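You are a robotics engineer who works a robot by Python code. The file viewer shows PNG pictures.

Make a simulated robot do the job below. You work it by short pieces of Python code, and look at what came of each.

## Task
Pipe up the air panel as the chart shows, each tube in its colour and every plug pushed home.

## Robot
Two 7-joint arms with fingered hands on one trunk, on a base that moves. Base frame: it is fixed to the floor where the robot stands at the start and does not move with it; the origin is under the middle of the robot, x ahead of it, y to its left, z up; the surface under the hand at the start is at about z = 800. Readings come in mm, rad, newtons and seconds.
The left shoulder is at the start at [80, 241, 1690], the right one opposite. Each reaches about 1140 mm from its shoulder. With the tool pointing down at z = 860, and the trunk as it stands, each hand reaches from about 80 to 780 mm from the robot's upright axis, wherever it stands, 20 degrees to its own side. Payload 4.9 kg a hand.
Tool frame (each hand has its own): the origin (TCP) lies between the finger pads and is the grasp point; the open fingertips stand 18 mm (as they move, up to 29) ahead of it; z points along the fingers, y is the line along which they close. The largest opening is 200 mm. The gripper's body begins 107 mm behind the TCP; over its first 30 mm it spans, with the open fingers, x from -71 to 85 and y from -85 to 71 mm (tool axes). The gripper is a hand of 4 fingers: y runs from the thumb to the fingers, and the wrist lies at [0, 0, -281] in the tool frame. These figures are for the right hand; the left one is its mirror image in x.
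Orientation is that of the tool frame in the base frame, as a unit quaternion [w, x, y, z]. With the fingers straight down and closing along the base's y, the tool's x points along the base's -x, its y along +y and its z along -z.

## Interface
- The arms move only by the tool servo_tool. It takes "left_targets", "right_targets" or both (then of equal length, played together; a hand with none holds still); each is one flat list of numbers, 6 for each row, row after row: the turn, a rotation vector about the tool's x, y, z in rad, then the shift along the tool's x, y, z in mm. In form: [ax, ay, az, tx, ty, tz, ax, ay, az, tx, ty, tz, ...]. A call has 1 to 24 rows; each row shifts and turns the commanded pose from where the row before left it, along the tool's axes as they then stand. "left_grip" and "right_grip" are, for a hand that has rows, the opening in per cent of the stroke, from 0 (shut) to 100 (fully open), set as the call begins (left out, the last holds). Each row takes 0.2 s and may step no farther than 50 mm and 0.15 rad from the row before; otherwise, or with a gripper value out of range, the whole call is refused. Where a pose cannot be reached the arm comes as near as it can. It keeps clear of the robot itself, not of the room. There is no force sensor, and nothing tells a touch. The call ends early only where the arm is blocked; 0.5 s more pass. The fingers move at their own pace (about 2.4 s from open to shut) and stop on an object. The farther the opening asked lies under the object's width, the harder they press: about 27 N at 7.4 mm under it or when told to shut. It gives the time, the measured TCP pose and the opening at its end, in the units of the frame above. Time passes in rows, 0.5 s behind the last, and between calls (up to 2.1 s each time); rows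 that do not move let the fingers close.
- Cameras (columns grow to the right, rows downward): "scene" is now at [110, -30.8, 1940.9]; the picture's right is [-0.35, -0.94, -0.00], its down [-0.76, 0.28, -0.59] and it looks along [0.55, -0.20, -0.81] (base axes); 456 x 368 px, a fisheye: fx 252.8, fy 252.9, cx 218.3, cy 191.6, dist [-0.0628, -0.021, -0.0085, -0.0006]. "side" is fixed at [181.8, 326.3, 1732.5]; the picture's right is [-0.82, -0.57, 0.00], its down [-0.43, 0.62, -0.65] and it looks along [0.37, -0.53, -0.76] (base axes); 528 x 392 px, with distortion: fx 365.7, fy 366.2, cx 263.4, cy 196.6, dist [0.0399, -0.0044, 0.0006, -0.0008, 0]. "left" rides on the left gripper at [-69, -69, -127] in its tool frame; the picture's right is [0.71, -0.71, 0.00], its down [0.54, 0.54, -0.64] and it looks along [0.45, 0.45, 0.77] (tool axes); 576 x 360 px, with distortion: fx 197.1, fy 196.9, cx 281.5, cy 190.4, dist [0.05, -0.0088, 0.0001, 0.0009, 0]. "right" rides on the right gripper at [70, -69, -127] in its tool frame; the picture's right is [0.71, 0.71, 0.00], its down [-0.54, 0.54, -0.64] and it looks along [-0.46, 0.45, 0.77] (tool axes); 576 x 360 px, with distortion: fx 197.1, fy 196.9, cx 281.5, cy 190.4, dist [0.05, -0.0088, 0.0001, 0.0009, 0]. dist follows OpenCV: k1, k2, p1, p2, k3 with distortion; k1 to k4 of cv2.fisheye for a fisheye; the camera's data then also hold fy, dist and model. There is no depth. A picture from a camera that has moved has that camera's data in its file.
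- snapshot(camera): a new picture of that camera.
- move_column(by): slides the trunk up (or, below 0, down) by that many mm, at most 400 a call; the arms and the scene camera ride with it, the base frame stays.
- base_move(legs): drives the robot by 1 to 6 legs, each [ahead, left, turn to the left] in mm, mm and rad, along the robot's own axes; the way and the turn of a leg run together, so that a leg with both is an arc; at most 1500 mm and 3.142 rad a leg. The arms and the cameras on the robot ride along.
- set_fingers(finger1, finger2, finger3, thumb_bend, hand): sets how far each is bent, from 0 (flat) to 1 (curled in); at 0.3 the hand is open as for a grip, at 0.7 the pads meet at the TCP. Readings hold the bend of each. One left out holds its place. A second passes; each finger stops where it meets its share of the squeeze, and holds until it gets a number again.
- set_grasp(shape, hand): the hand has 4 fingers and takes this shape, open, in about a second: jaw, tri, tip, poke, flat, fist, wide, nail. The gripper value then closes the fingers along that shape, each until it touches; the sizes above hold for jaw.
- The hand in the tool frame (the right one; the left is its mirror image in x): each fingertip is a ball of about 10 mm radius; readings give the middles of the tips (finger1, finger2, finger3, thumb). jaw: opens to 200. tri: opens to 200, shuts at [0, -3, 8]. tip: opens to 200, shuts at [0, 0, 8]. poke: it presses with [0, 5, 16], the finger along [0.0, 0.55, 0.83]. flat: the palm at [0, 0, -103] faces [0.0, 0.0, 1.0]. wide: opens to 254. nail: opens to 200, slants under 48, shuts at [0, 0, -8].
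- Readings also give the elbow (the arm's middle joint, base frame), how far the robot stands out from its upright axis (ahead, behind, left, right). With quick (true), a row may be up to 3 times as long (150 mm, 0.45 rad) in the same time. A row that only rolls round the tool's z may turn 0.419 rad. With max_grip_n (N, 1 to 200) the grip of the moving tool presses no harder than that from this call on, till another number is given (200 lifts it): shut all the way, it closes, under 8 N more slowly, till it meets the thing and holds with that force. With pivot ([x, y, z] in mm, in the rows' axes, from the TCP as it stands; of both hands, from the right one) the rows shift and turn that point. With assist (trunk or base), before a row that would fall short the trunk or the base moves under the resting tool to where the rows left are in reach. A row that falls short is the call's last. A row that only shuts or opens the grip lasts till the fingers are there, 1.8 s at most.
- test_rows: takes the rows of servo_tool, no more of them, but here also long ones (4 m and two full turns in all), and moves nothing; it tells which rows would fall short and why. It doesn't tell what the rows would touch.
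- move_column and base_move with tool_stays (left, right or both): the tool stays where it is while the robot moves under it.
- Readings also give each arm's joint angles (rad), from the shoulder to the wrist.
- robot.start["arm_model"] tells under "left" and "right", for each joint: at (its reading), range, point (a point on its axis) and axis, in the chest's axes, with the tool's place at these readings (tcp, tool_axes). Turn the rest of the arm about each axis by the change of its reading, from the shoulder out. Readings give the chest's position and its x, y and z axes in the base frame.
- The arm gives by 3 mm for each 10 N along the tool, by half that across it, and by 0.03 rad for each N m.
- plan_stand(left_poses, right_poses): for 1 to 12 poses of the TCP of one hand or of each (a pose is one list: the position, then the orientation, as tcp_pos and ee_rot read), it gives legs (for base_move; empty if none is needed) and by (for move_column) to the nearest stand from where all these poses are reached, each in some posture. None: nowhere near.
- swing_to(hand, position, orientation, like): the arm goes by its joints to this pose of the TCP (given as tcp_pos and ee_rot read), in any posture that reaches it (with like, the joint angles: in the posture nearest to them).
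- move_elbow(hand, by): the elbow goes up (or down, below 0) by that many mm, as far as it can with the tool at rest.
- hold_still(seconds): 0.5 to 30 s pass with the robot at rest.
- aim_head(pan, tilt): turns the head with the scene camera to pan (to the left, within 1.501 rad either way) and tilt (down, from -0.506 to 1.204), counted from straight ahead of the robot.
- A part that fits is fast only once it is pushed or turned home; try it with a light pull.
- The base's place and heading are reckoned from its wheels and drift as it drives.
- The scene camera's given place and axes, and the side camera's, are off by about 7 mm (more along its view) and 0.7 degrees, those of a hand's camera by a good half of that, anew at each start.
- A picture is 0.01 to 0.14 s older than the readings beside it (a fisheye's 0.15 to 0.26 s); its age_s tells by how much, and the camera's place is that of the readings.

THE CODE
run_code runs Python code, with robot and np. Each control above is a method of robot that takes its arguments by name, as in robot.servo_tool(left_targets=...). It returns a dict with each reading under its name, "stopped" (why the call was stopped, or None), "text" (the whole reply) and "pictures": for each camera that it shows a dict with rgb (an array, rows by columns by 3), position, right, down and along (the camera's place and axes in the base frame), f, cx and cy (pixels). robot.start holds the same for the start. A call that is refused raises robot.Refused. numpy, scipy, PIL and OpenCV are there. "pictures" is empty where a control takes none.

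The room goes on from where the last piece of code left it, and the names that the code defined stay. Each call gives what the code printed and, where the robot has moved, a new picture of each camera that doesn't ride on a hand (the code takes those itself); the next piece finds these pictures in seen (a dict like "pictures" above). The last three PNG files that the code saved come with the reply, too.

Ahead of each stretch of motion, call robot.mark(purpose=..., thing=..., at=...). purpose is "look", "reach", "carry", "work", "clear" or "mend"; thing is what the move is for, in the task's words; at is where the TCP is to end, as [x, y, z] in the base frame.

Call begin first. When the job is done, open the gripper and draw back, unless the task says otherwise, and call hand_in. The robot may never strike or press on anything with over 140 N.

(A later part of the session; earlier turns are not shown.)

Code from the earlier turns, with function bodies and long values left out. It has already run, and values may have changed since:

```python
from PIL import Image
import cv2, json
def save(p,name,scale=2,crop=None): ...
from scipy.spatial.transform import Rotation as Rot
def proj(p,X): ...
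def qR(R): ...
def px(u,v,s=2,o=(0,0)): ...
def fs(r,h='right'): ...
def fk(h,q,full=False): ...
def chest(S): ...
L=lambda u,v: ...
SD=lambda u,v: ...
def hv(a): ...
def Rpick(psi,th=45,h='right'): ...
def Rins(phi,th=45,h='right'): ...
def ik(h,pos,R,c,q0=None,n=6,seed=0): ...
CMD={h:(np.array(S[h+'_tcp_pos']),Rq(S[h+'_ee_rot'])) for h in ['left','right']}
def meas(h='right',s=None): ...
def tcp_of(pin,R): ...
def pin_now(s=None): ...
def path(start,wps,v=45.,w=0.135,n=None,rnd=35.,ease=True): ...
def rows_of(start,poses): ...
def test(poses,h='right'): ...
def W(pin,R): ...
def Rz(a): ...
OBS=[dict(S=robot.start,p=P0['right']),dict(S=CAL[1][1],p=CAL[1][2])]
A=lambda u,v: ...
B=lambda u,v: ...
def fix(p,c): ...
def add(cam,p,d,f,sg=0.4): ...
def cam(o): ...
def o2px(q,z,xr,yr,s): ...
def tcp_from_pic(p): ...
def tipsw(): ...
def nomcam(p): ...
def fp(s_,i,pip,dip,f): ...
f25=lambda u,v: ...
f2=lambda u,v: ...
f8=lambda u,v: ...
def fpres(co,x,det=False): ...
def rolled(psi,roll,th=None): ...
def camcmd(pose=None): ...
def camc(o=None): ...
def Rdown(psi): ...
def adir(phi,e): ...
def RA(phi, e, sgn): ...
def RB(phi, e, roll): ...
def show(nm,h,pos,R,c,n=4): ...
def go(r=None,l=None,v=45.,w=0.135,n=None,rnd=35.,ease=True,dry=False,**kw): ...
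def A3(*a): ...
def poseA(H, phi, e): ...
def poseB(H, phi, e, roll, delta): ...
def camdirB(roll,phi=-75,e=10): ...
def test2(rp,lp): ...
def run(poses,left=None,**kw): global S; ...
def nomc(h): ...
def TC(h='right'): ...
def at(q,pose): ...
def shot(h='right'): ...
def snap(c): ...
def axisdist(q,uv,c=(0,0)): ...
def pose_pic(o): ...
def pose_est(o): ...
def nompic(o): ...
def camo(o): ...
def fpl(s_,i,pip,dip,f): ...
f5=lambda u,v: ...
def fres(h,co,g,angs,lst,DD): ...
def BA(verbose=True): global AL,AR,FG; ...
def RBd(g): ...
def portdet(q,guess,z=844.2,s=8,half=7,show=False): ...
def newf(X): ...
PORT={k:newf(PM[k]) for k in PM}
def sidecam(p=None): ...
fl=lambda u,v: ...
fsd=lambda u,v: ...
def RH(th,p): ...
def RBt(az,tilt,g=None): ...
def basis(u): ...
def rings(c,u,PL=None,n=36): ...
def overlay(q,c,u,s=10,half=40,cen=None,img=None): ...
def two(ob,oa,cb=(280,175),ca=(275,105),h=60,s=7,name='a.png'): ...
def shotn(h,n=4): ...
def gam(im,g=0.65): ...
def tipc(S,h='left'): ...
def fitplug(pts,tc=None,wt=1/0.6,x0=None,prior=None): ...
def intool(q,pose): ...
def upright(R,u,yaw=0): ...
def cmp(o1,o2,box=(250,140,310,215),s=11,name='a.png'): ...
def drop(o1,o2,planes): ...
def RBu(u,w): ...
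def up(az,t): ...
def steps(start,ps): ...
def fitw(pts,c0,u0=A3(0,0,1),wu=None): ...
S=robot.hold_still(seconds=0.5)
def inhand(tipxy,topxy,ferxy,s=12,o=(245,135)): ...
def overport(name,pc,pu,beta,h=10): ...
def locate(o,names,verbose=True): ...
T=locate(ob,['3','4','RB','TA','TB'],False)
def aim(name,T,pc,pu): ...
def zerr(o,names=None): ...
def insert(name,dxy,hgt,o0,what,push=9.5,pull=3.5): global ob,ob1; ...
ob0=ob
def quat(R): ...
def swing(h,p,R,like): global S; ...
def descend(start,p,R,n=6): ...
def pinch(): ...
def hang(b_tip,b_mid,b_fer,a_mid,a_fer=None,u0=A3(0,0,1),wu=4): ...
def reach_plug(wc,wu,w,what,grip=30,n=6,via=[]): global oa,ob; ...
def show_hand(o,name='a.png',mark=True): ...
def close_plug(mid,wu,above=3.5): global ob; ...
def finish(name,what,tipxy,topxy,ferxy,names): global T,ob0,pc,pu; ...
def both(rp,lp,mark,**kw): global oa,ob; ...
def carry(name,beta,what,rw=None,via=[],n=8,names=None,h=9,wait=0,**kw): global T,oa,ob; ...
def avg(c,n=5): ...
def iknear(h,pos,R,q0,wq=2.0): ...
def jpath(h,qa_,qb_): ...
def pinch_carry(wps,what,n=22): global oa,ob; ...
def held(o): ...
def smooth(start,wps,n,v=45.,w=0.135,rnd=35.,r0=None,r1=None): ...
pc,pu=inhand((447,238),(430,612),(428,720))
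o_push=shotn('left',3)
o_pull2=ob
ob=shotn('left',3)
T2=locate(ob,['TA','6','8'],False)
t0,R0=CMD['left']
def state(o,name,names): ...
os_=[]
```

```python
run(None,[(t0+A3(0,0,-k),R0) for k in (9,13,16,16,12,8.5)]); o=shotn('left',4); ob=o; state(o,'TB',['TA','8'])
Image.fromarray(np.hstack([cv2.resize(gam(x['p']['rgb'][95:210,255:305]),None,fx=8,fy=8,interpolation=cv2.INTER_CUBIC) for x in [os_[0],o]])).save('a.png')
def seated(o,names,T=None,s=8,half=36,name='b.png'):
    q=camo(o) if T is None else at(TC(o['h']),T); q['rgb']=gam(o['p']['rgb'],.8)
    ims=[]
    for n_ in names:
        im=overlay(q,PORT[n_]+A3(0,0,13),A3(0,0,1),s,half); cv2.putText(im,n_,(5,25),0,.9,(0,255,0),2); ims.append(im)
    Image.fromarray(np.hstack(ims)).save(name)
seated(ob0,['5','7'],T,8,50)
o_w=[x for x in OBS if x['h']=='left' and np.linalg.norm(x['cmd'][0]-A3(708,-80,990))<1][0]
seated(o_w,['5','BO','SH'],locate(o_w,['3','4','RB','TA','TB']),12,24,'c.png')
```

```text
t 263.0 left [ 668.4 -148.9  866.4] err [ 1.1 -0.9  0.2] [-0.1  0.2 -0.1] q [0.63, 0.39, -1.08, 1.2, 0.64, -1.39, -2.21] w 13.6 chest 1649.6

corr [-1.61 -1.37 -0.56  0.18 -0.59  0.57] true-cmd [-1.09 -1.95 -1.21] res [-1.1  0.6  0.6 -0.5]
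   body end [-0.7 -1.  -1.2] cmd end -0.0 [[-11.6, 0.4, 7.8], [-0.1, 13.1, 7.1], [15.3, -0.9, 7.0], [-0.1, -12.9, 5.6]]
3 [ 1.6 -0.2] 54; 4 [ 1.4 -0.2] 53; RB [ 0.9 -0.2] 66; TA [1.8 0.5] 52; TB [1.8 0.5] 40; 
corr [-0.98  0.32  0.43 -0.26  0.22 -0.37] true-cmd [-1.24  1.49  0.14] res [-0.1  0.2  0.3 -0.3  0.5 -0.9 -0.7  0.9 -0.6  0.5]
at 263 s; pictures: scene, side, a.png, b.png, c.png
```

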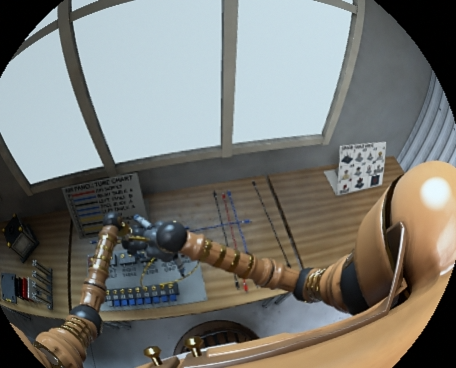

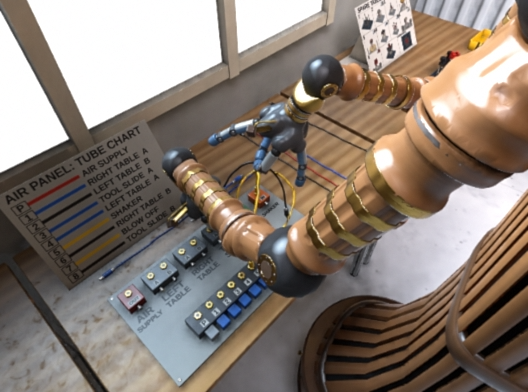

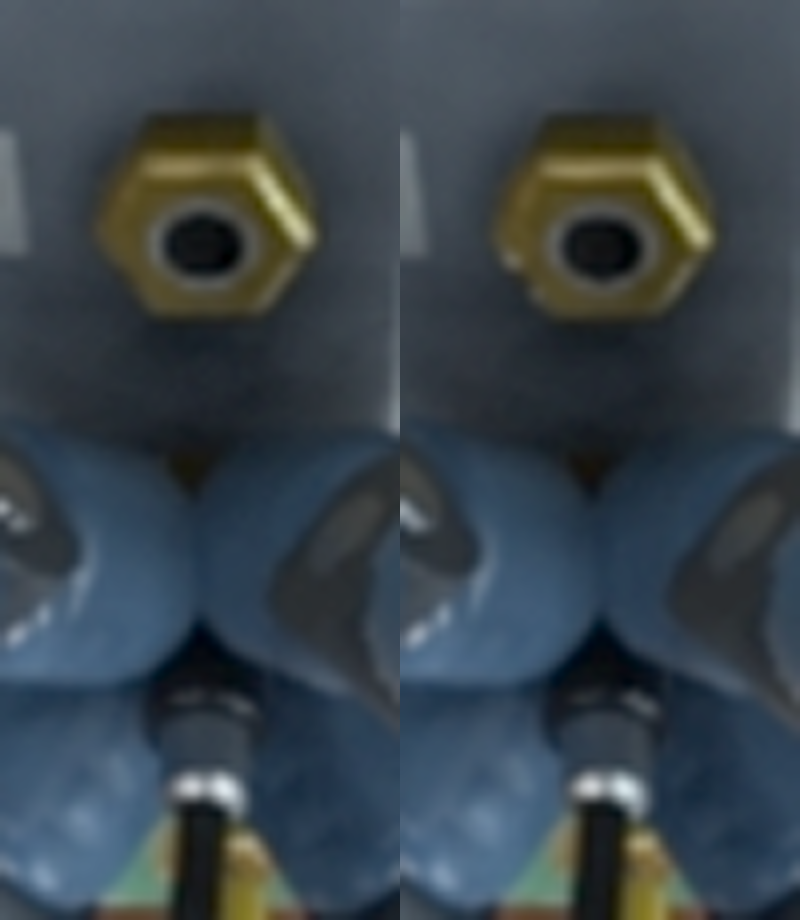

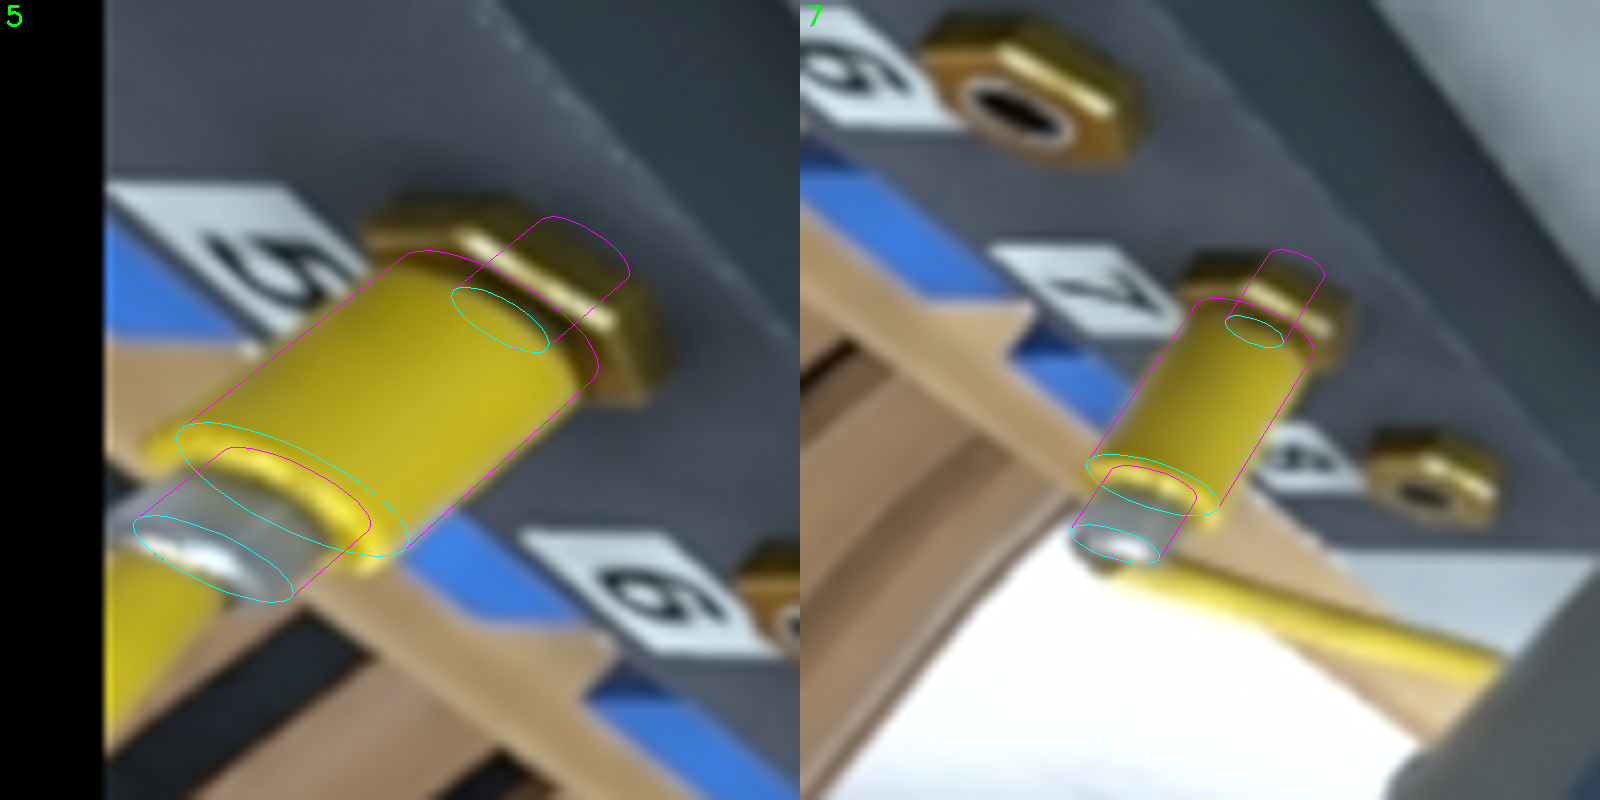

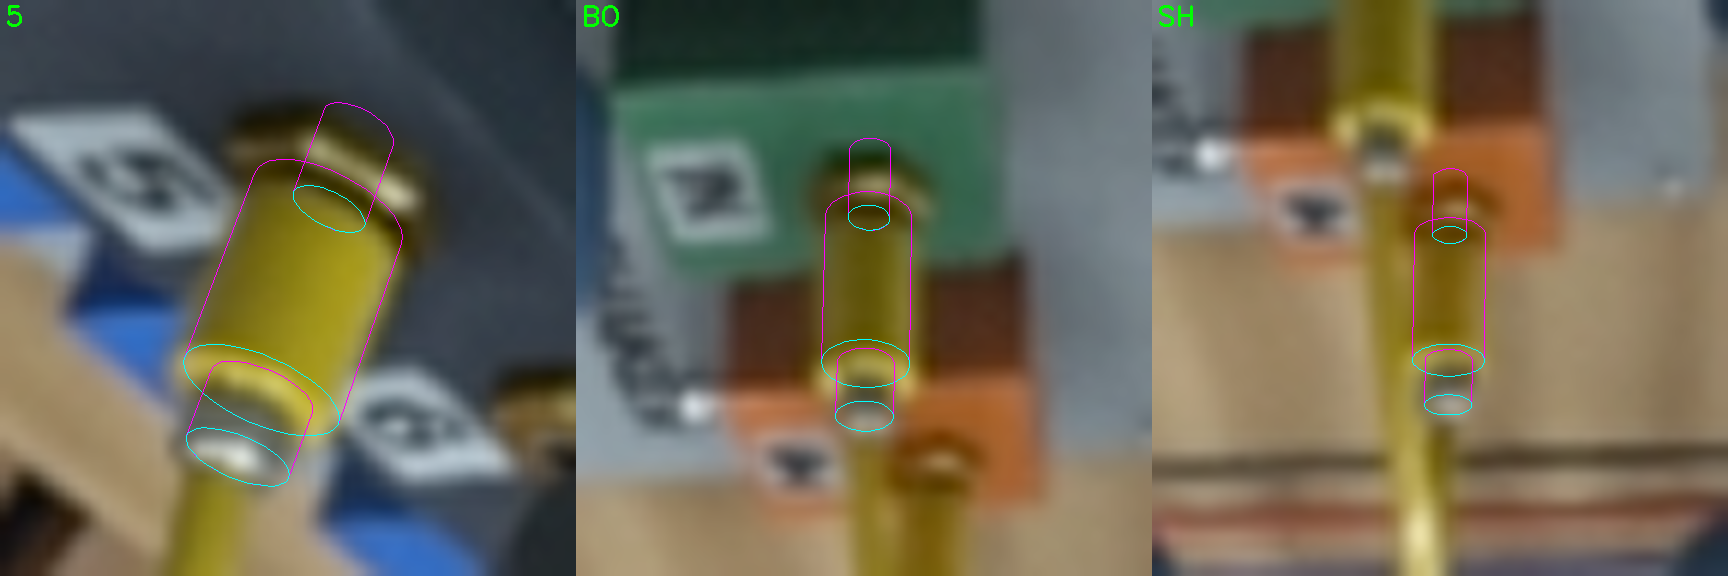

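```python
t0,R0=CMD['left']
lp=[(t0,R0)]*2+path((t0,R0),[(t0+A3(0,8,30),R0),(A3(676,-85,940),R0)],n=5,rnd=15)
robot.mark(purpose='clear',thing='black plug in TOOL SLIDE B',at=[676,-85,940])
run(None,lp,left_grip=33)
ob=shotn('left',6); save(dict(rgb=gam(ob['p']['rgb'],.8)),'a.png',2.5)
T3=locate(ob,['TA','RB','3','4','6']); seated(ob,['TB','BO','SH'],T3,16,19,'b.png'); seated(ob,['5','7'],T3,10,38,'c.png')
```

```text
t 266.6 left [677.2 -85.6 939.3] err [ 1.2 -0.6 -0.7] [-0.   0.1 -0.1] q [0.79, 0.4, -1.09, 1.39, 0.64, -1.58, -2.25] w 65.3 chest 1649.7
TA [1.  0.9] 61; RB [0.6 0.4] 70; 3 [0.3 0.6] 75; 4 [0.2 0.6] 64; 6 [-0.8  0.9] 9; 
corr [-0.68 -0.58 -0.2  -0.33 -0.09  0.1 ] true-cmd [ 0.07 -0.12 -0.57] res [-0.7  0.7 -0.1 -0.5  0.1 -0.1  0.3  0.1]
at 267 s; pictures: scene, side, a.png, b.png, c.png
```

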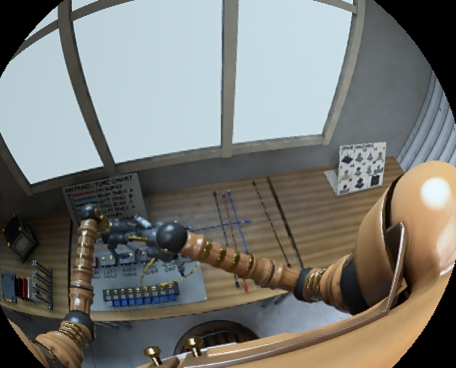

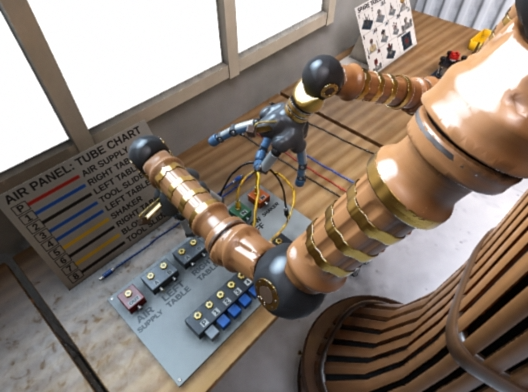

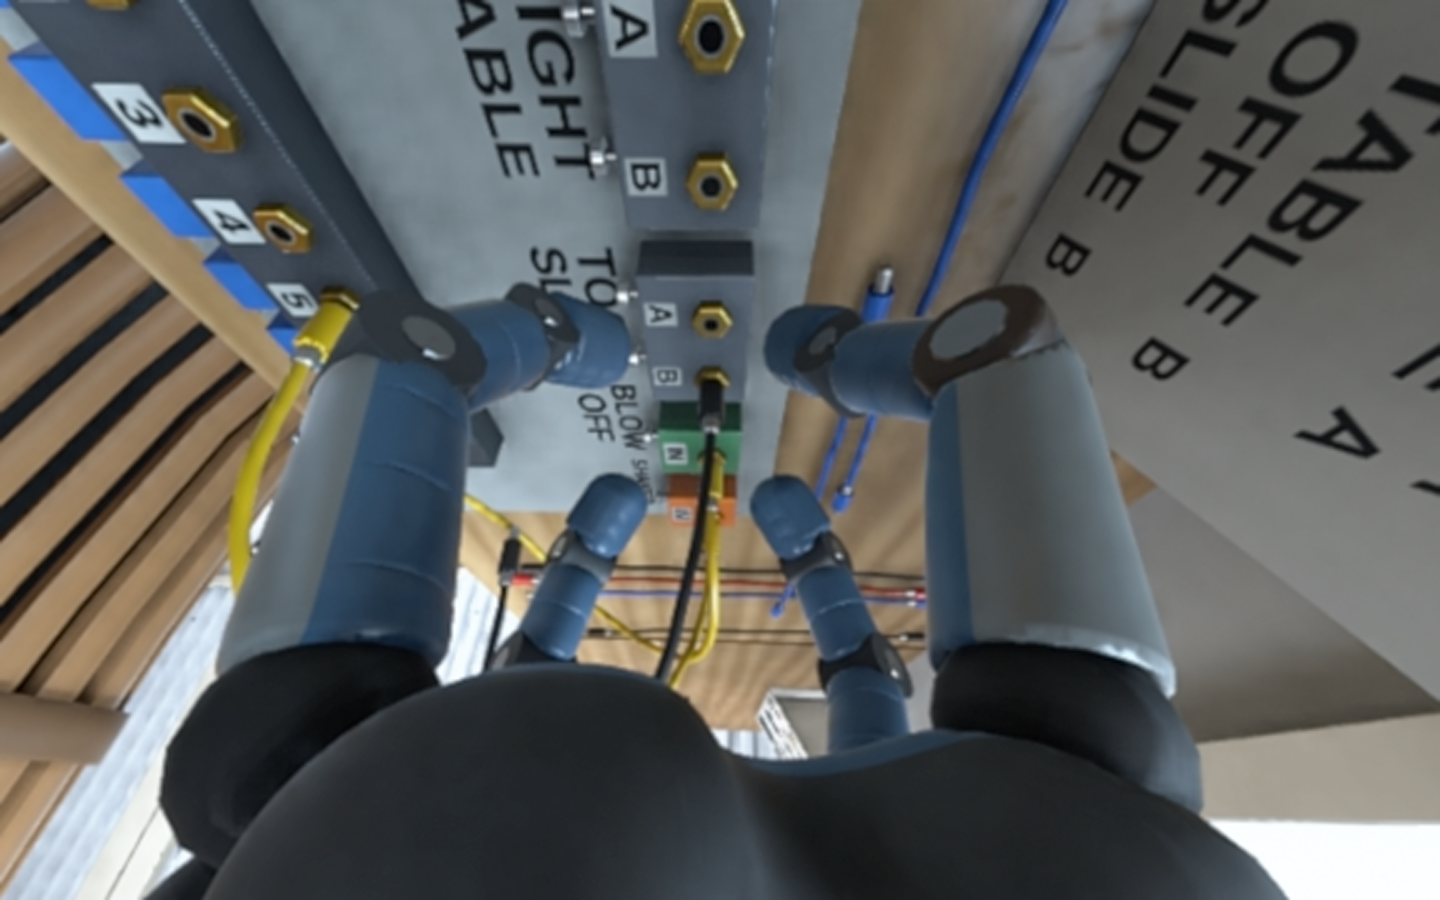

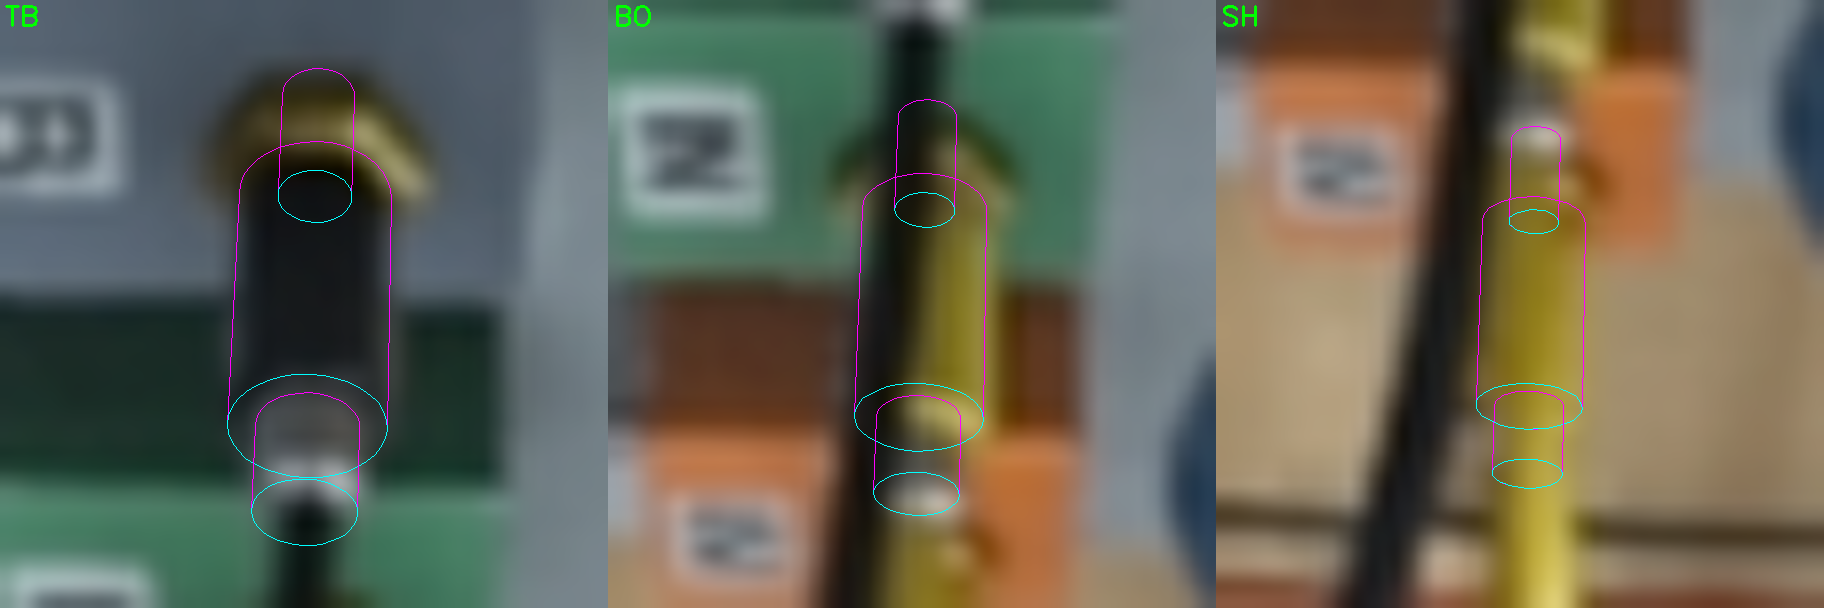

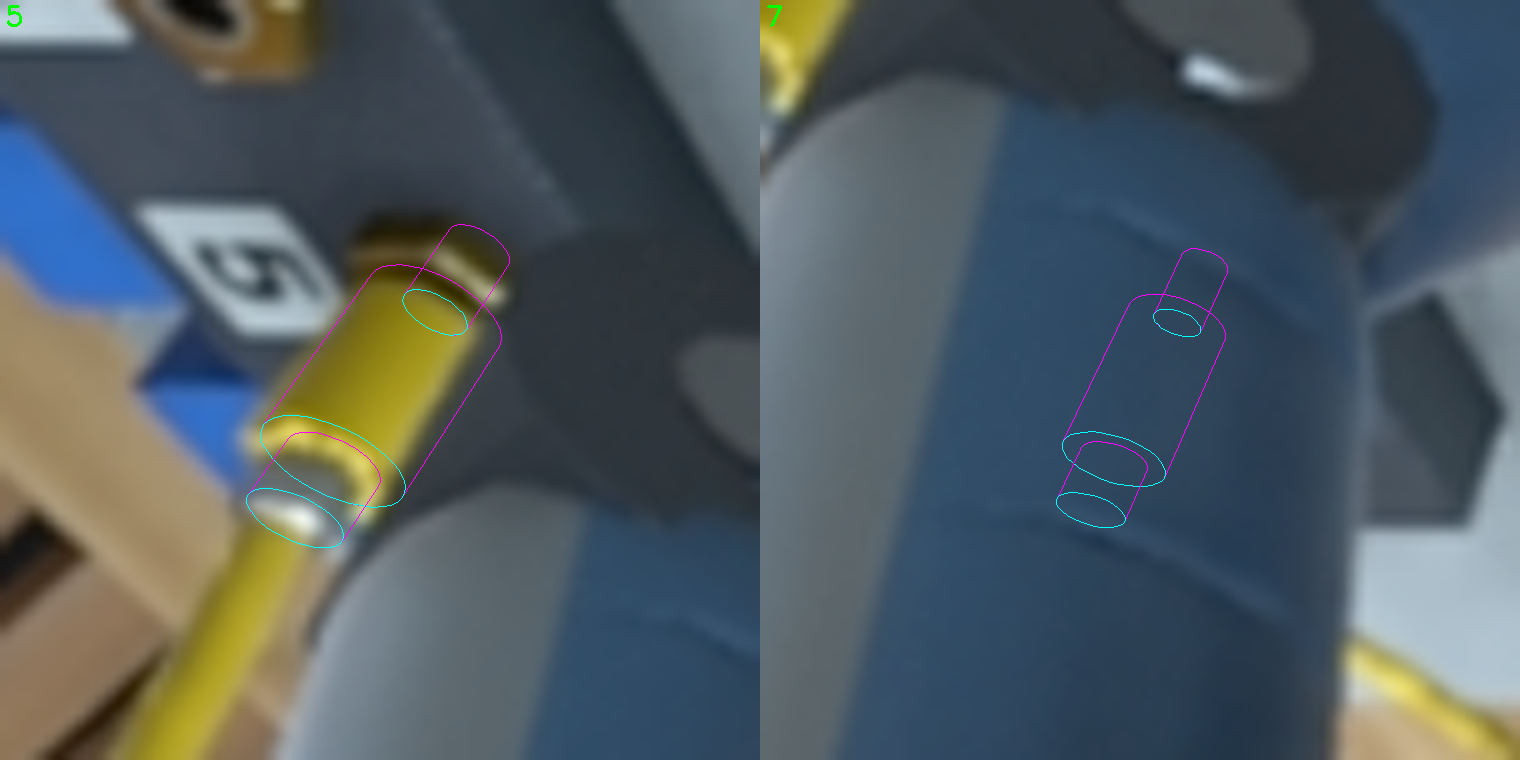

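```python
def closest(name,hand=None,tmin=0,k=3):
    out=[]
    for i,o in enumerate(OBS):
        if o['S']['time']<tmin or (hand and o['h']!=hand) or o.get('cmd') is None: continue
        q=camo(o); uv=proj(q,PORT[name]+A3(0,0,13)); d=PORT[name]-q['position']
        if np.all(np.isfinite(uv)) and 25<uv[0]<550 and 20<uv[1]<340: out.append((round(np.linalg.norm(d)),i,o['h'],o['S']['time'],uv.round(),round(np.degrees(np.arcsin(-d[2]/np.linalg.norm(d))))))
    return sorted(out,key=lambda x:x[0])
def rect(o,name,T=None,s=14,zr=(-10,42),w=16):
    """the picture redrawn on the upright plane through the port that faces the camera"""
    q=camo(o) if T is None else at(TC(o['h']),T); d=PORT[name]-q['position']; k=np.cross(d,[0,0,1.]); k/=np.linalg.norm(k)
    zs=np.arange(zr[1],zr[0],-1/s); xs=np.arange(-w,w,1/s); X,Z=np.meshgrid(xs,zs)
    uv=np.nan_to_num(proj(q,PORT[name]+X[...,None]*k+Z[...,None]*A3(0,0,1)),nan=-9).astype(np.float32)
    im=cv2.remap(gam(o['p']['rgb'],.75),uv[...,0],uv[...,1],cv2.INTER_CUBIC).copy()
    el=np.degrees(np.arcsin(-d[2]/np.linalg.norm(d)))
    for z in range(-10,45,5): y=int((zr[1]-z)*s); cv2.line(im,(0,y),(25,y),(0,255,0)); cv2.putText(im,str(z),(28,y+4),0,.45,(0,255,0))
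    # model: nut, body, ferrule
    def topl(Pn):
        r=Pn-q['position']; n=np.cross(k,[0,0,1.]); Y=q['position']+r*((n@(PORT[name]-q['position']))/(r@n))[:,None]-PORT[name]
        return np.stack([(Y@k+w)*s,(zr[1]-Y[:,2])*s],1).round().astype(np.int32)
    hx=np.array([PORT[name]+10*hv(-8.6+60*i) for i in range(6)]); cv2.polylines(im,[topl(hx)],True,(255,0,255),1)
    th=np.arange(0,360,10)
    for z,r in [(0,6.6),(26,6.6),(35,4.3)]: cv2.polylines(im,[topl(np.array([PORT[name]+A3(0,0,z)+r*hv(a) for a in th]))],True,(0,255,255),1)
    cv2.putText(im,f'{name} el{el:.0f} d{np.linalg.norm(d):.0f}',(70,20),0,.6,(0,255,0),2); return im
for n_,tm in [('SH',145),('5',171),('BO',206),('7',228),('TB',266)]: print(n_,closest(n_,None,tm)[:7])
```

```text
SH [(207, 75, 'right', 177.1, array([57., 53.]), 50), (218, 72, 'right', 161.8, array([72., 54.]), 52), (256, 83, 'left', 198.6, array([276., 208.]), 28), (258, 82, 'left', 196.5, array([277., 204.]), 29), (265, 81, 'left', 194.4, array([278., 194.]), 32), (305, 78, 'left', 187.8, array([262., 173.]), 29), (307, 80, 'left', 191.6, array([264., 170.]), 30)]
5 [(202, 95, 'left', 224.1, array([360., 170.]), 42), (205, 94, 'left', 222.0, array([358., 166.]), 43), (217, 92, 'left', 220.8, array([355., 154.]), 46), (217, 93, 'left', 220.8, array([355., 154.]), 46), (242, 112, 'left', 257.1, array([ 25., 119.]), 32), (248, 106, 'left', 251.1, array([ 38., 106.]), 35), (248, 107, 'left', 251.1, array([ 38., 106.]), 35)]
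BO [(241, 115, 'left', 258.9, array([280., 214.]), 29), (242, 114, 'left', 258.4, array([281., 213.]), 30), (242, 116, 'left', 259.5, array([281., 213.]), 29), (243, 110, 'left', 255.5, array([280., 213.]), 30), (243, 117, 'left', 260.7, array([281., 213.]), 30), (243, 118, 'left', 261.1, array([281., 213.]), 30), (243, 120, 'left', 263.0, array([281., 213.]), 30)]
7 [(275, 115, 'left', 258.9, array([101., 191.]), 26), (276, 110, 'left', 255.5, array([102., 190.]), 26), (276, 114, 'left', 258.4, array([102., 189.]), 26), (276, 116, 'left', 259.5, array([103., 191.]), 26), (276, 117, 'left', 260.7, array([104., 190.]), 26), (276, 118, 'left', 261.1, array([103., 190.]), 26), (276, 120, 'left', 263.0, array([104., 190.]), 26)]
TB [(280, 121, 'left', 266.6, array([284., 161.]), 44)]
at 267 s; pictures: none, as the robot has not moved
```

```python
Tw=locate(o_w,['3','4','RB','TA','TB'],False)
ims=[rect(OBS[75],'SH',None,12,(-16,50),15),rect(OBS[107],'5',T,12,(-16,50),15),rect(OBS[107],'7',T,12,(-16,50),15),rect(o_w,'BO',Tw,12,(-16,50),15),rect(OBS[121],'TB',T3,12,(-16,50),15)]
Image.fromarray(np.hstack(ims)).save('a.png')
```

```text
corr [-0.98  0.32  0.43 -0.26  0.22 -0.37] true-cmd [-1.24  1.49  0.14] res [-0.1  0.2  0.3 -0.3  0.5 -0.9 -0.7  0.9 -0.6  0.5]
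at 267 s; pictures: a.png
```

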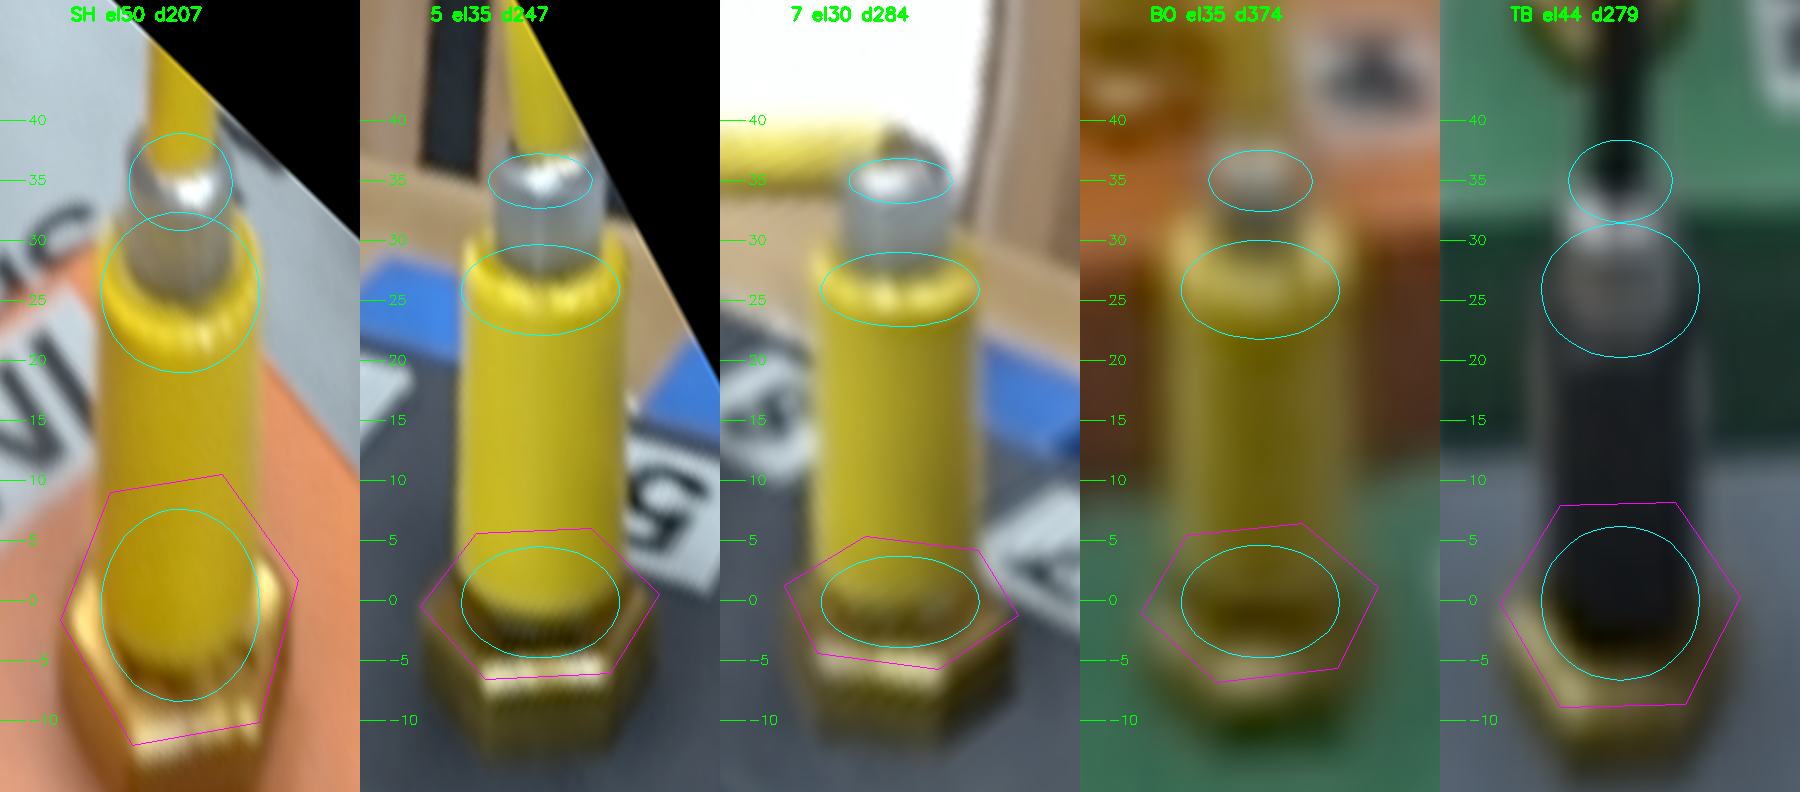

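```python
def seatpose(name,R,out=2.7): return PORT[name]+A3(0,0,13+out+3.5)-8*R[:,2]
R5=RBu(A3(0,0,1),up(86,17)); t5=seatpose('5',R5); t0,R0=CMD['left']
lp=path((t0,R0),[(A3(640,-30,965),R0),(A3(540,0,945),R5),(t5+A3(4,55,30),R5),(t5+A3(0,8,10),R5),(t5,R5)],n=12,rnd=15)
both(None,lp,('mend','yellow plug in port 5, pressed home again',t5),left_grip=26)
show_hand(ob,'c.png'); T=locate(ob,['3','4','RB','TA'])
```

```text
L (np.float64(27.4), np.float64(0.026))
t 269.5 left [500.5 -79.2 871.3] err [ 0.3 -1.1  0.2] [-0.   0.1  0. ] q [1.19, -0.3, -0.82, 1.7, 0.05, -1.62, -2.8] w 51.6 chest 1649.6
3 [0.8 0.4] 73; 4 [2.4 0.9] 49; RB [2. 0.] 157; TA [ 1.6 -0.5] 94; 
corr [-1.22 -0.48  0.01 -0.06  0.59  0.26] true-cmd [-0.89 -1.01 -0.25] res [ 1.8 -0.4 -2.8  1.1 -0.6  0.1  1.  -0.6]
at 269 s; pictures: scene, side, a.png, b.png, c.png
```

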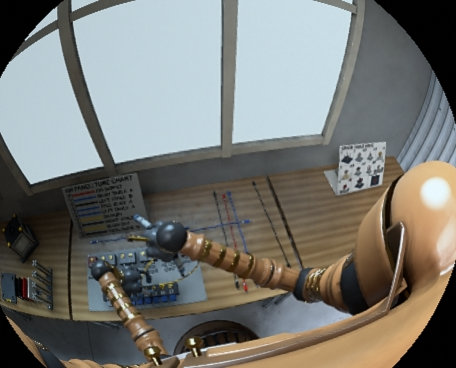

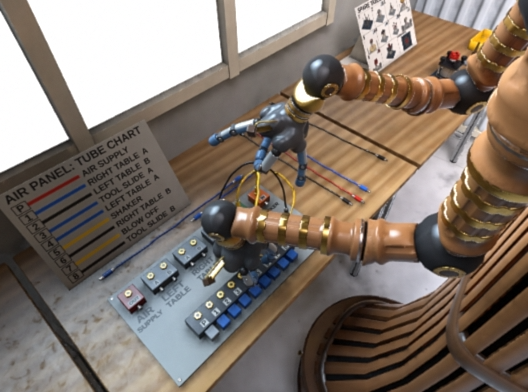

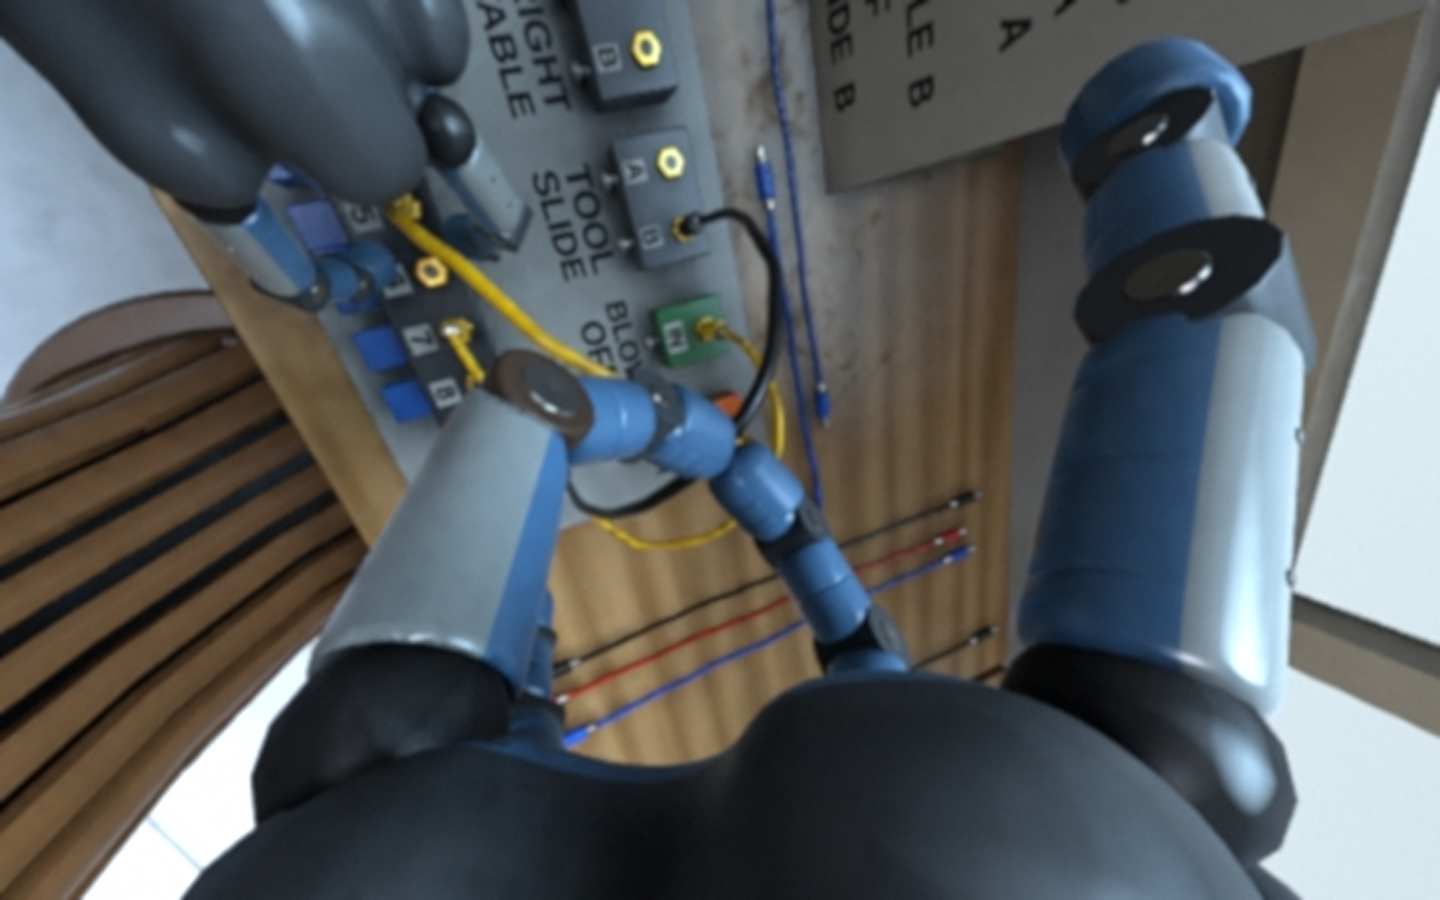

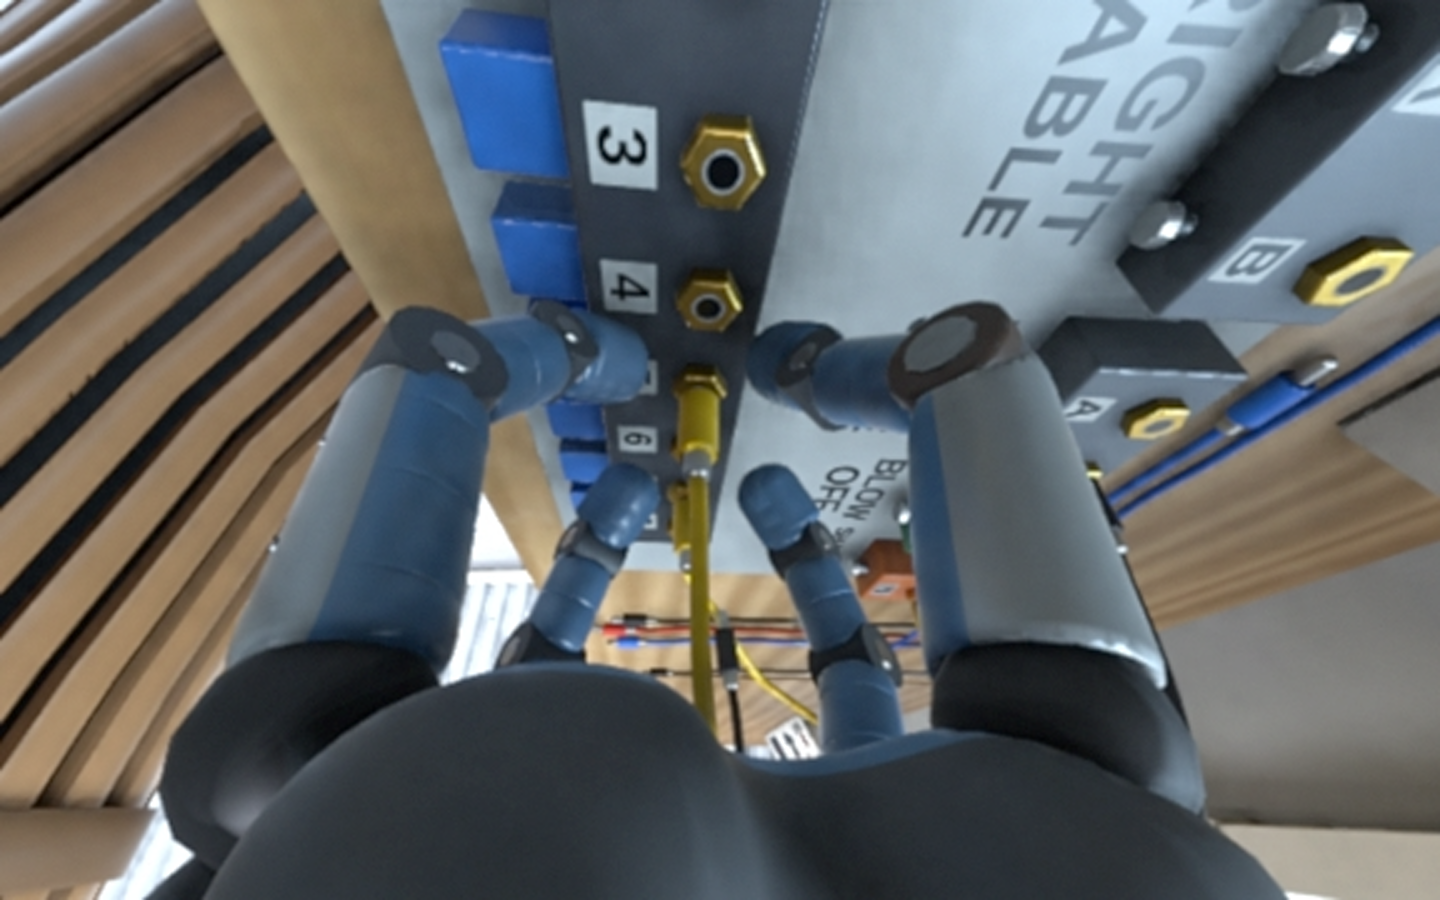

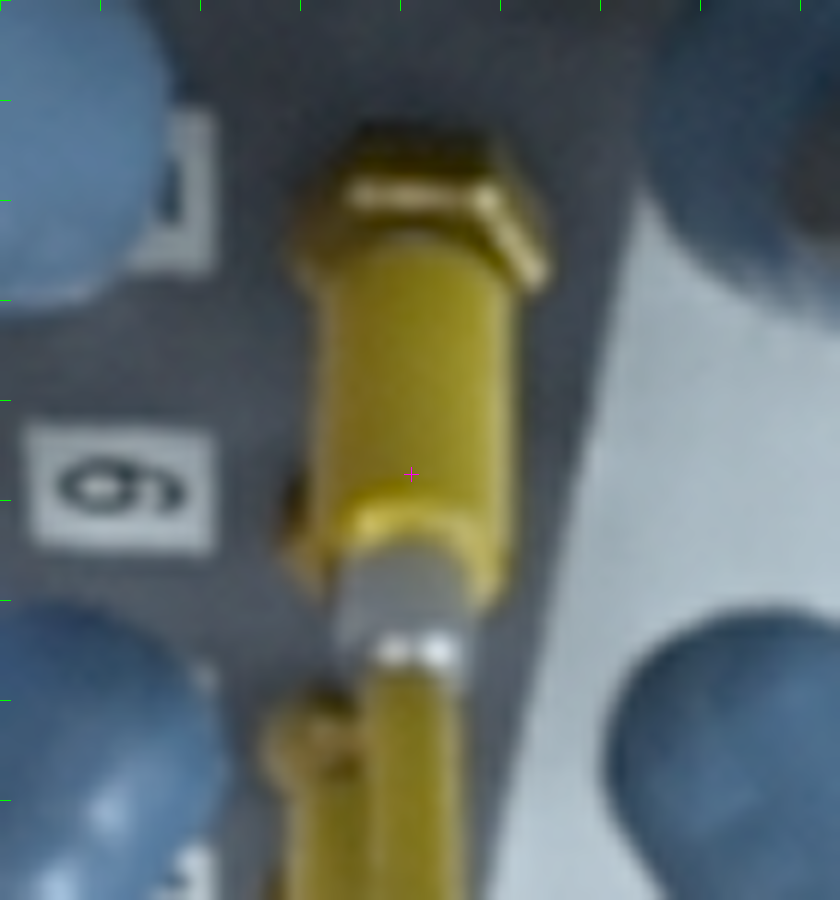

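```python
o_a=ob; t0,R0=CMD['left']; t0=t0+A3(.5,.5,0)
run(None,[(t0,R0)]*8,left_grip=0); o_b=shotn('left',3)
run(None,[(t0+A3(0,0,-k),R0) for k in (3,6,9,11,11,11)]); o_c=shotn('left',3)
run(None,[(t0+A3(0,0,-k),R0) for k in (6,3)]); o_d=shotn('left',3)
Image.fromarray(np.hstack([cv2.resize(gam(o['p']['rgb'][105:210,255:305]),None,fx=8,fy=8,interpolation=cv2.INTER_CUBIC) for o in (o_a,o_b,o_c,o_d)])).save('a.png')
for o in (o_a,o_b,o_c,o_d): print(zerr(o).round(1), locate(o,['3','RB','TA'],False)[0].round(1))
```

```text
t 272.6 left [500.8 -77.4 870.5] err [ 0.1  0.2 -0.6] [-0.   0.1  0. ] q [1.19, -0.3, -0.82, 1.7, 0.04, -1.61, -2.8] w 8.6 chest 1649.5
t 273.9 left [501.9 -77.9 867.4] err [ 1.2 -0.3  7.3] [-0.1  0.   0. ] q [1.18, -0.3, -0.82, 1.68, 0.05, -1.6, -2.8] w 9.2 chest 1649.3
t 274.6 left [502.7 -77.4 867.6] err [ 2.   0.2 -0.5] [0.  0.2 0.1] q [1.18, -0.3, -0.82, 1.69, 0.05, -1.61, -2.79] w 9.1 chest 1649.6

corr [-0.66 -0.7  -0.63 -0.15  0.29  0.04] true-cmd [-0.33 -1.24 -0.89] res [-0.2 -0.  -0.5  0.1  0.7 -0.2]
[ 0.5 -0.8 -0. ] [499.9 -79.3 870.2]

corr [-0.77 -0.39 -0.78 -0.24  0.13 -0.28] true-cmd [-0.59 -0.18 -1.44] res [-0.1 -0.4 -0.6  0.3  0.7 -0.1]
[ 0.3  0.3 -0.6] [500.1 -77.8 869.7]

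corr [-1.41 -0.96 -0.5  -0.17  0.14 -0.18] true-cmd [-0.49 -0.07  5.57] res [-0.4 -0.2 -0.6  0.4  0.7 -0.2]
[0.9 0.9 6.1] [500.2 -77.6 865.7]

corr [-1.32 -0.67 -0.82 -0.19  0.17 -0.26] true-cmd [-0.39 -0.32 -1.54] res [-0.3 -0.4 -0.6  0.5  0.8 -0.3]
[ 1.4  0.5 -0.7] [500.3 -77.9 866.6]
at 275 s; pictures: scene, side, a.png
```

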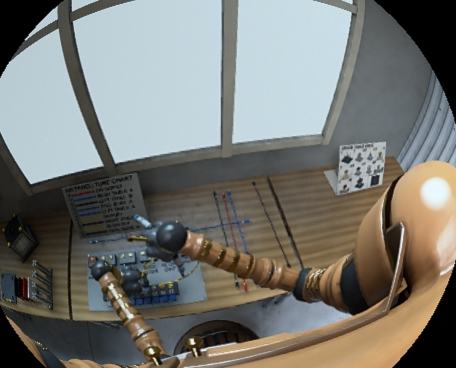

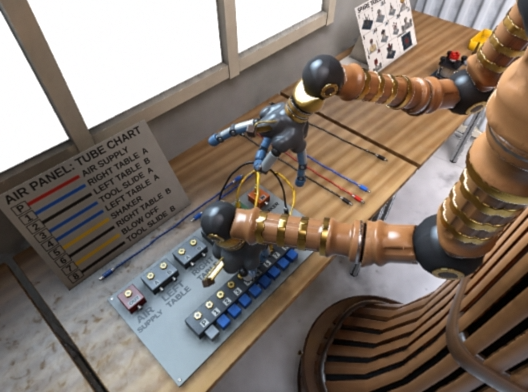

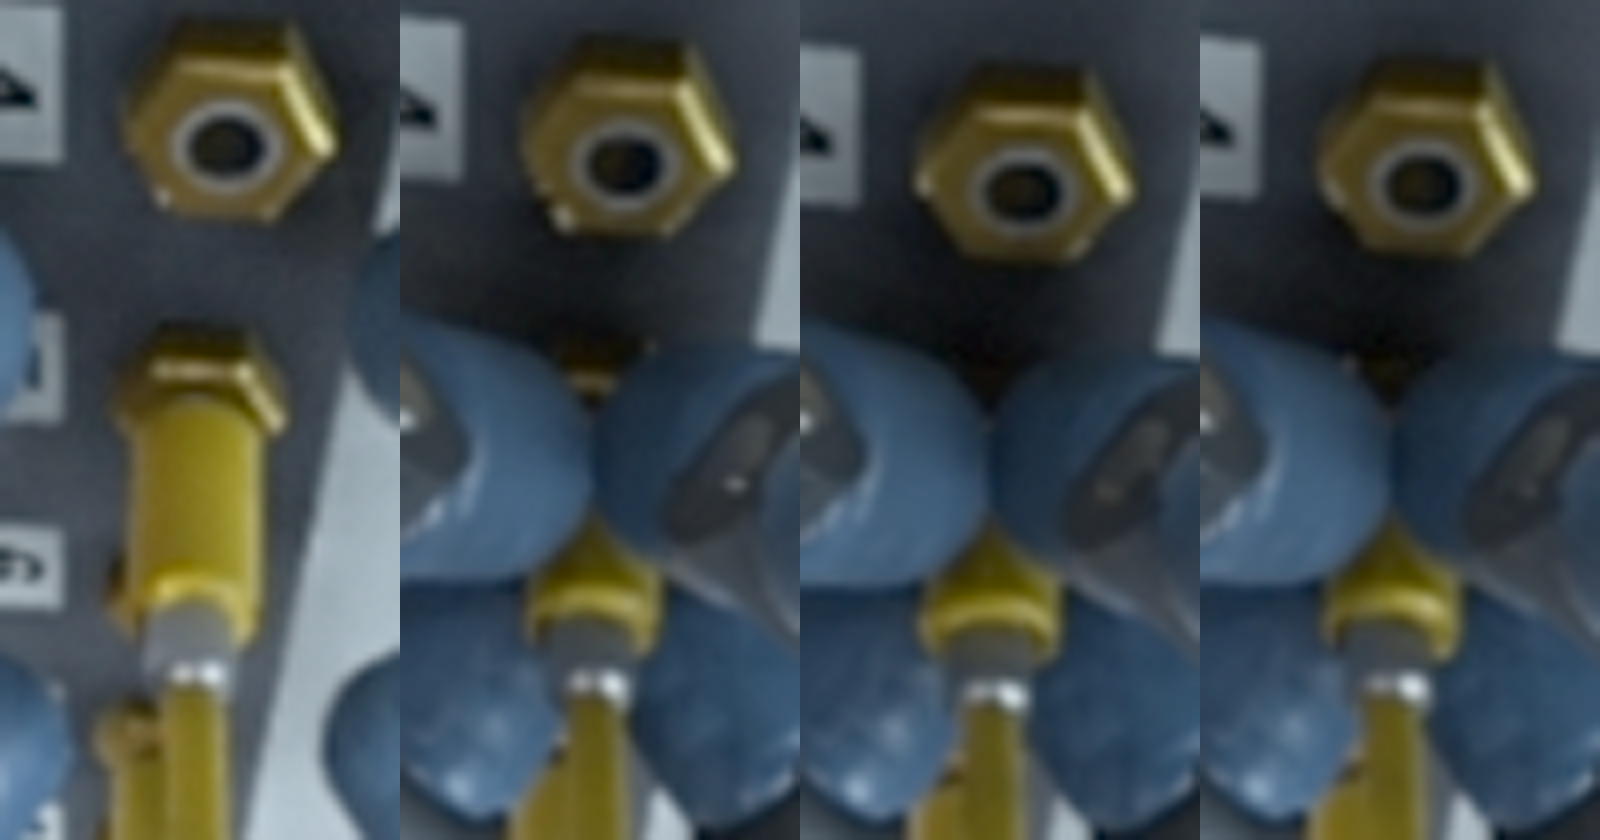

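```python
t0,R0=CMD['left']; R7=RBu(A3(0,0,1),up(150,17)); t7=seatpose('7',R7,3)
Rm=Rot.from_matrix([R0,R7]).mean().as_matrix()
lp=[(t0,R0)]*2+path((t0,R0),[(t0+A3(0,8,28),R0),(A3(490,-25,915),R0),(A3(425,-55,925),Rm),(A3(425,-125,915),R7),(t7+A3(-8,5,14),R7),(t7,R7)],n=17,rnd=15)
rp=[CMD['right']]*3+smooth(CMD['right'],[(A3(578,-218,1090),RH(36,2))],12)
both(rp,lp,('mend','yellow plug in port 7, pressed home again',t7),left_grip=26)
show_hand(ob,'c.png'); T=locate(ob,['8','6','4','3'])
```

```text
R (np.float64(0.8), np.float64(0.078))
L (np.float64(32.7), np.float64(0.1))
t 280.7 right [ 578.9 -217.6 1090. ] err [0.9 0.4 0. ] [ 0.1 -0.1  0.3] q [0.4, 0.46, -1.26, 1.84, 0.45, -1.91, 1.95] w 0.1 chest 1649.5
t 280.7 left [ 486.4 -155.5  871.4] err [-0.3 -1.1  0. ] [ 0.3 -0.1 -0.1] q [1.48, -0.86, -0.7, 1.84, -0.24, -1.09, -2.19] w 51.2 chest 1649.5
8 [0.8 0.8] 91; 6 [3.2 7. ] 6; 4 [1.  1.6] 116; 3 [0.8 2. ] 175; 
corr [ 0.01 -1.32 -0.74 -0.24  0.03 -0.29] true-cmd [-0.23 -1.4  -1.32] res [-0.2 -0.   0.2 -0.5 -0.4  0.4]
at 282 s; pictures: scene, side, a.png, b.png, c.png
```

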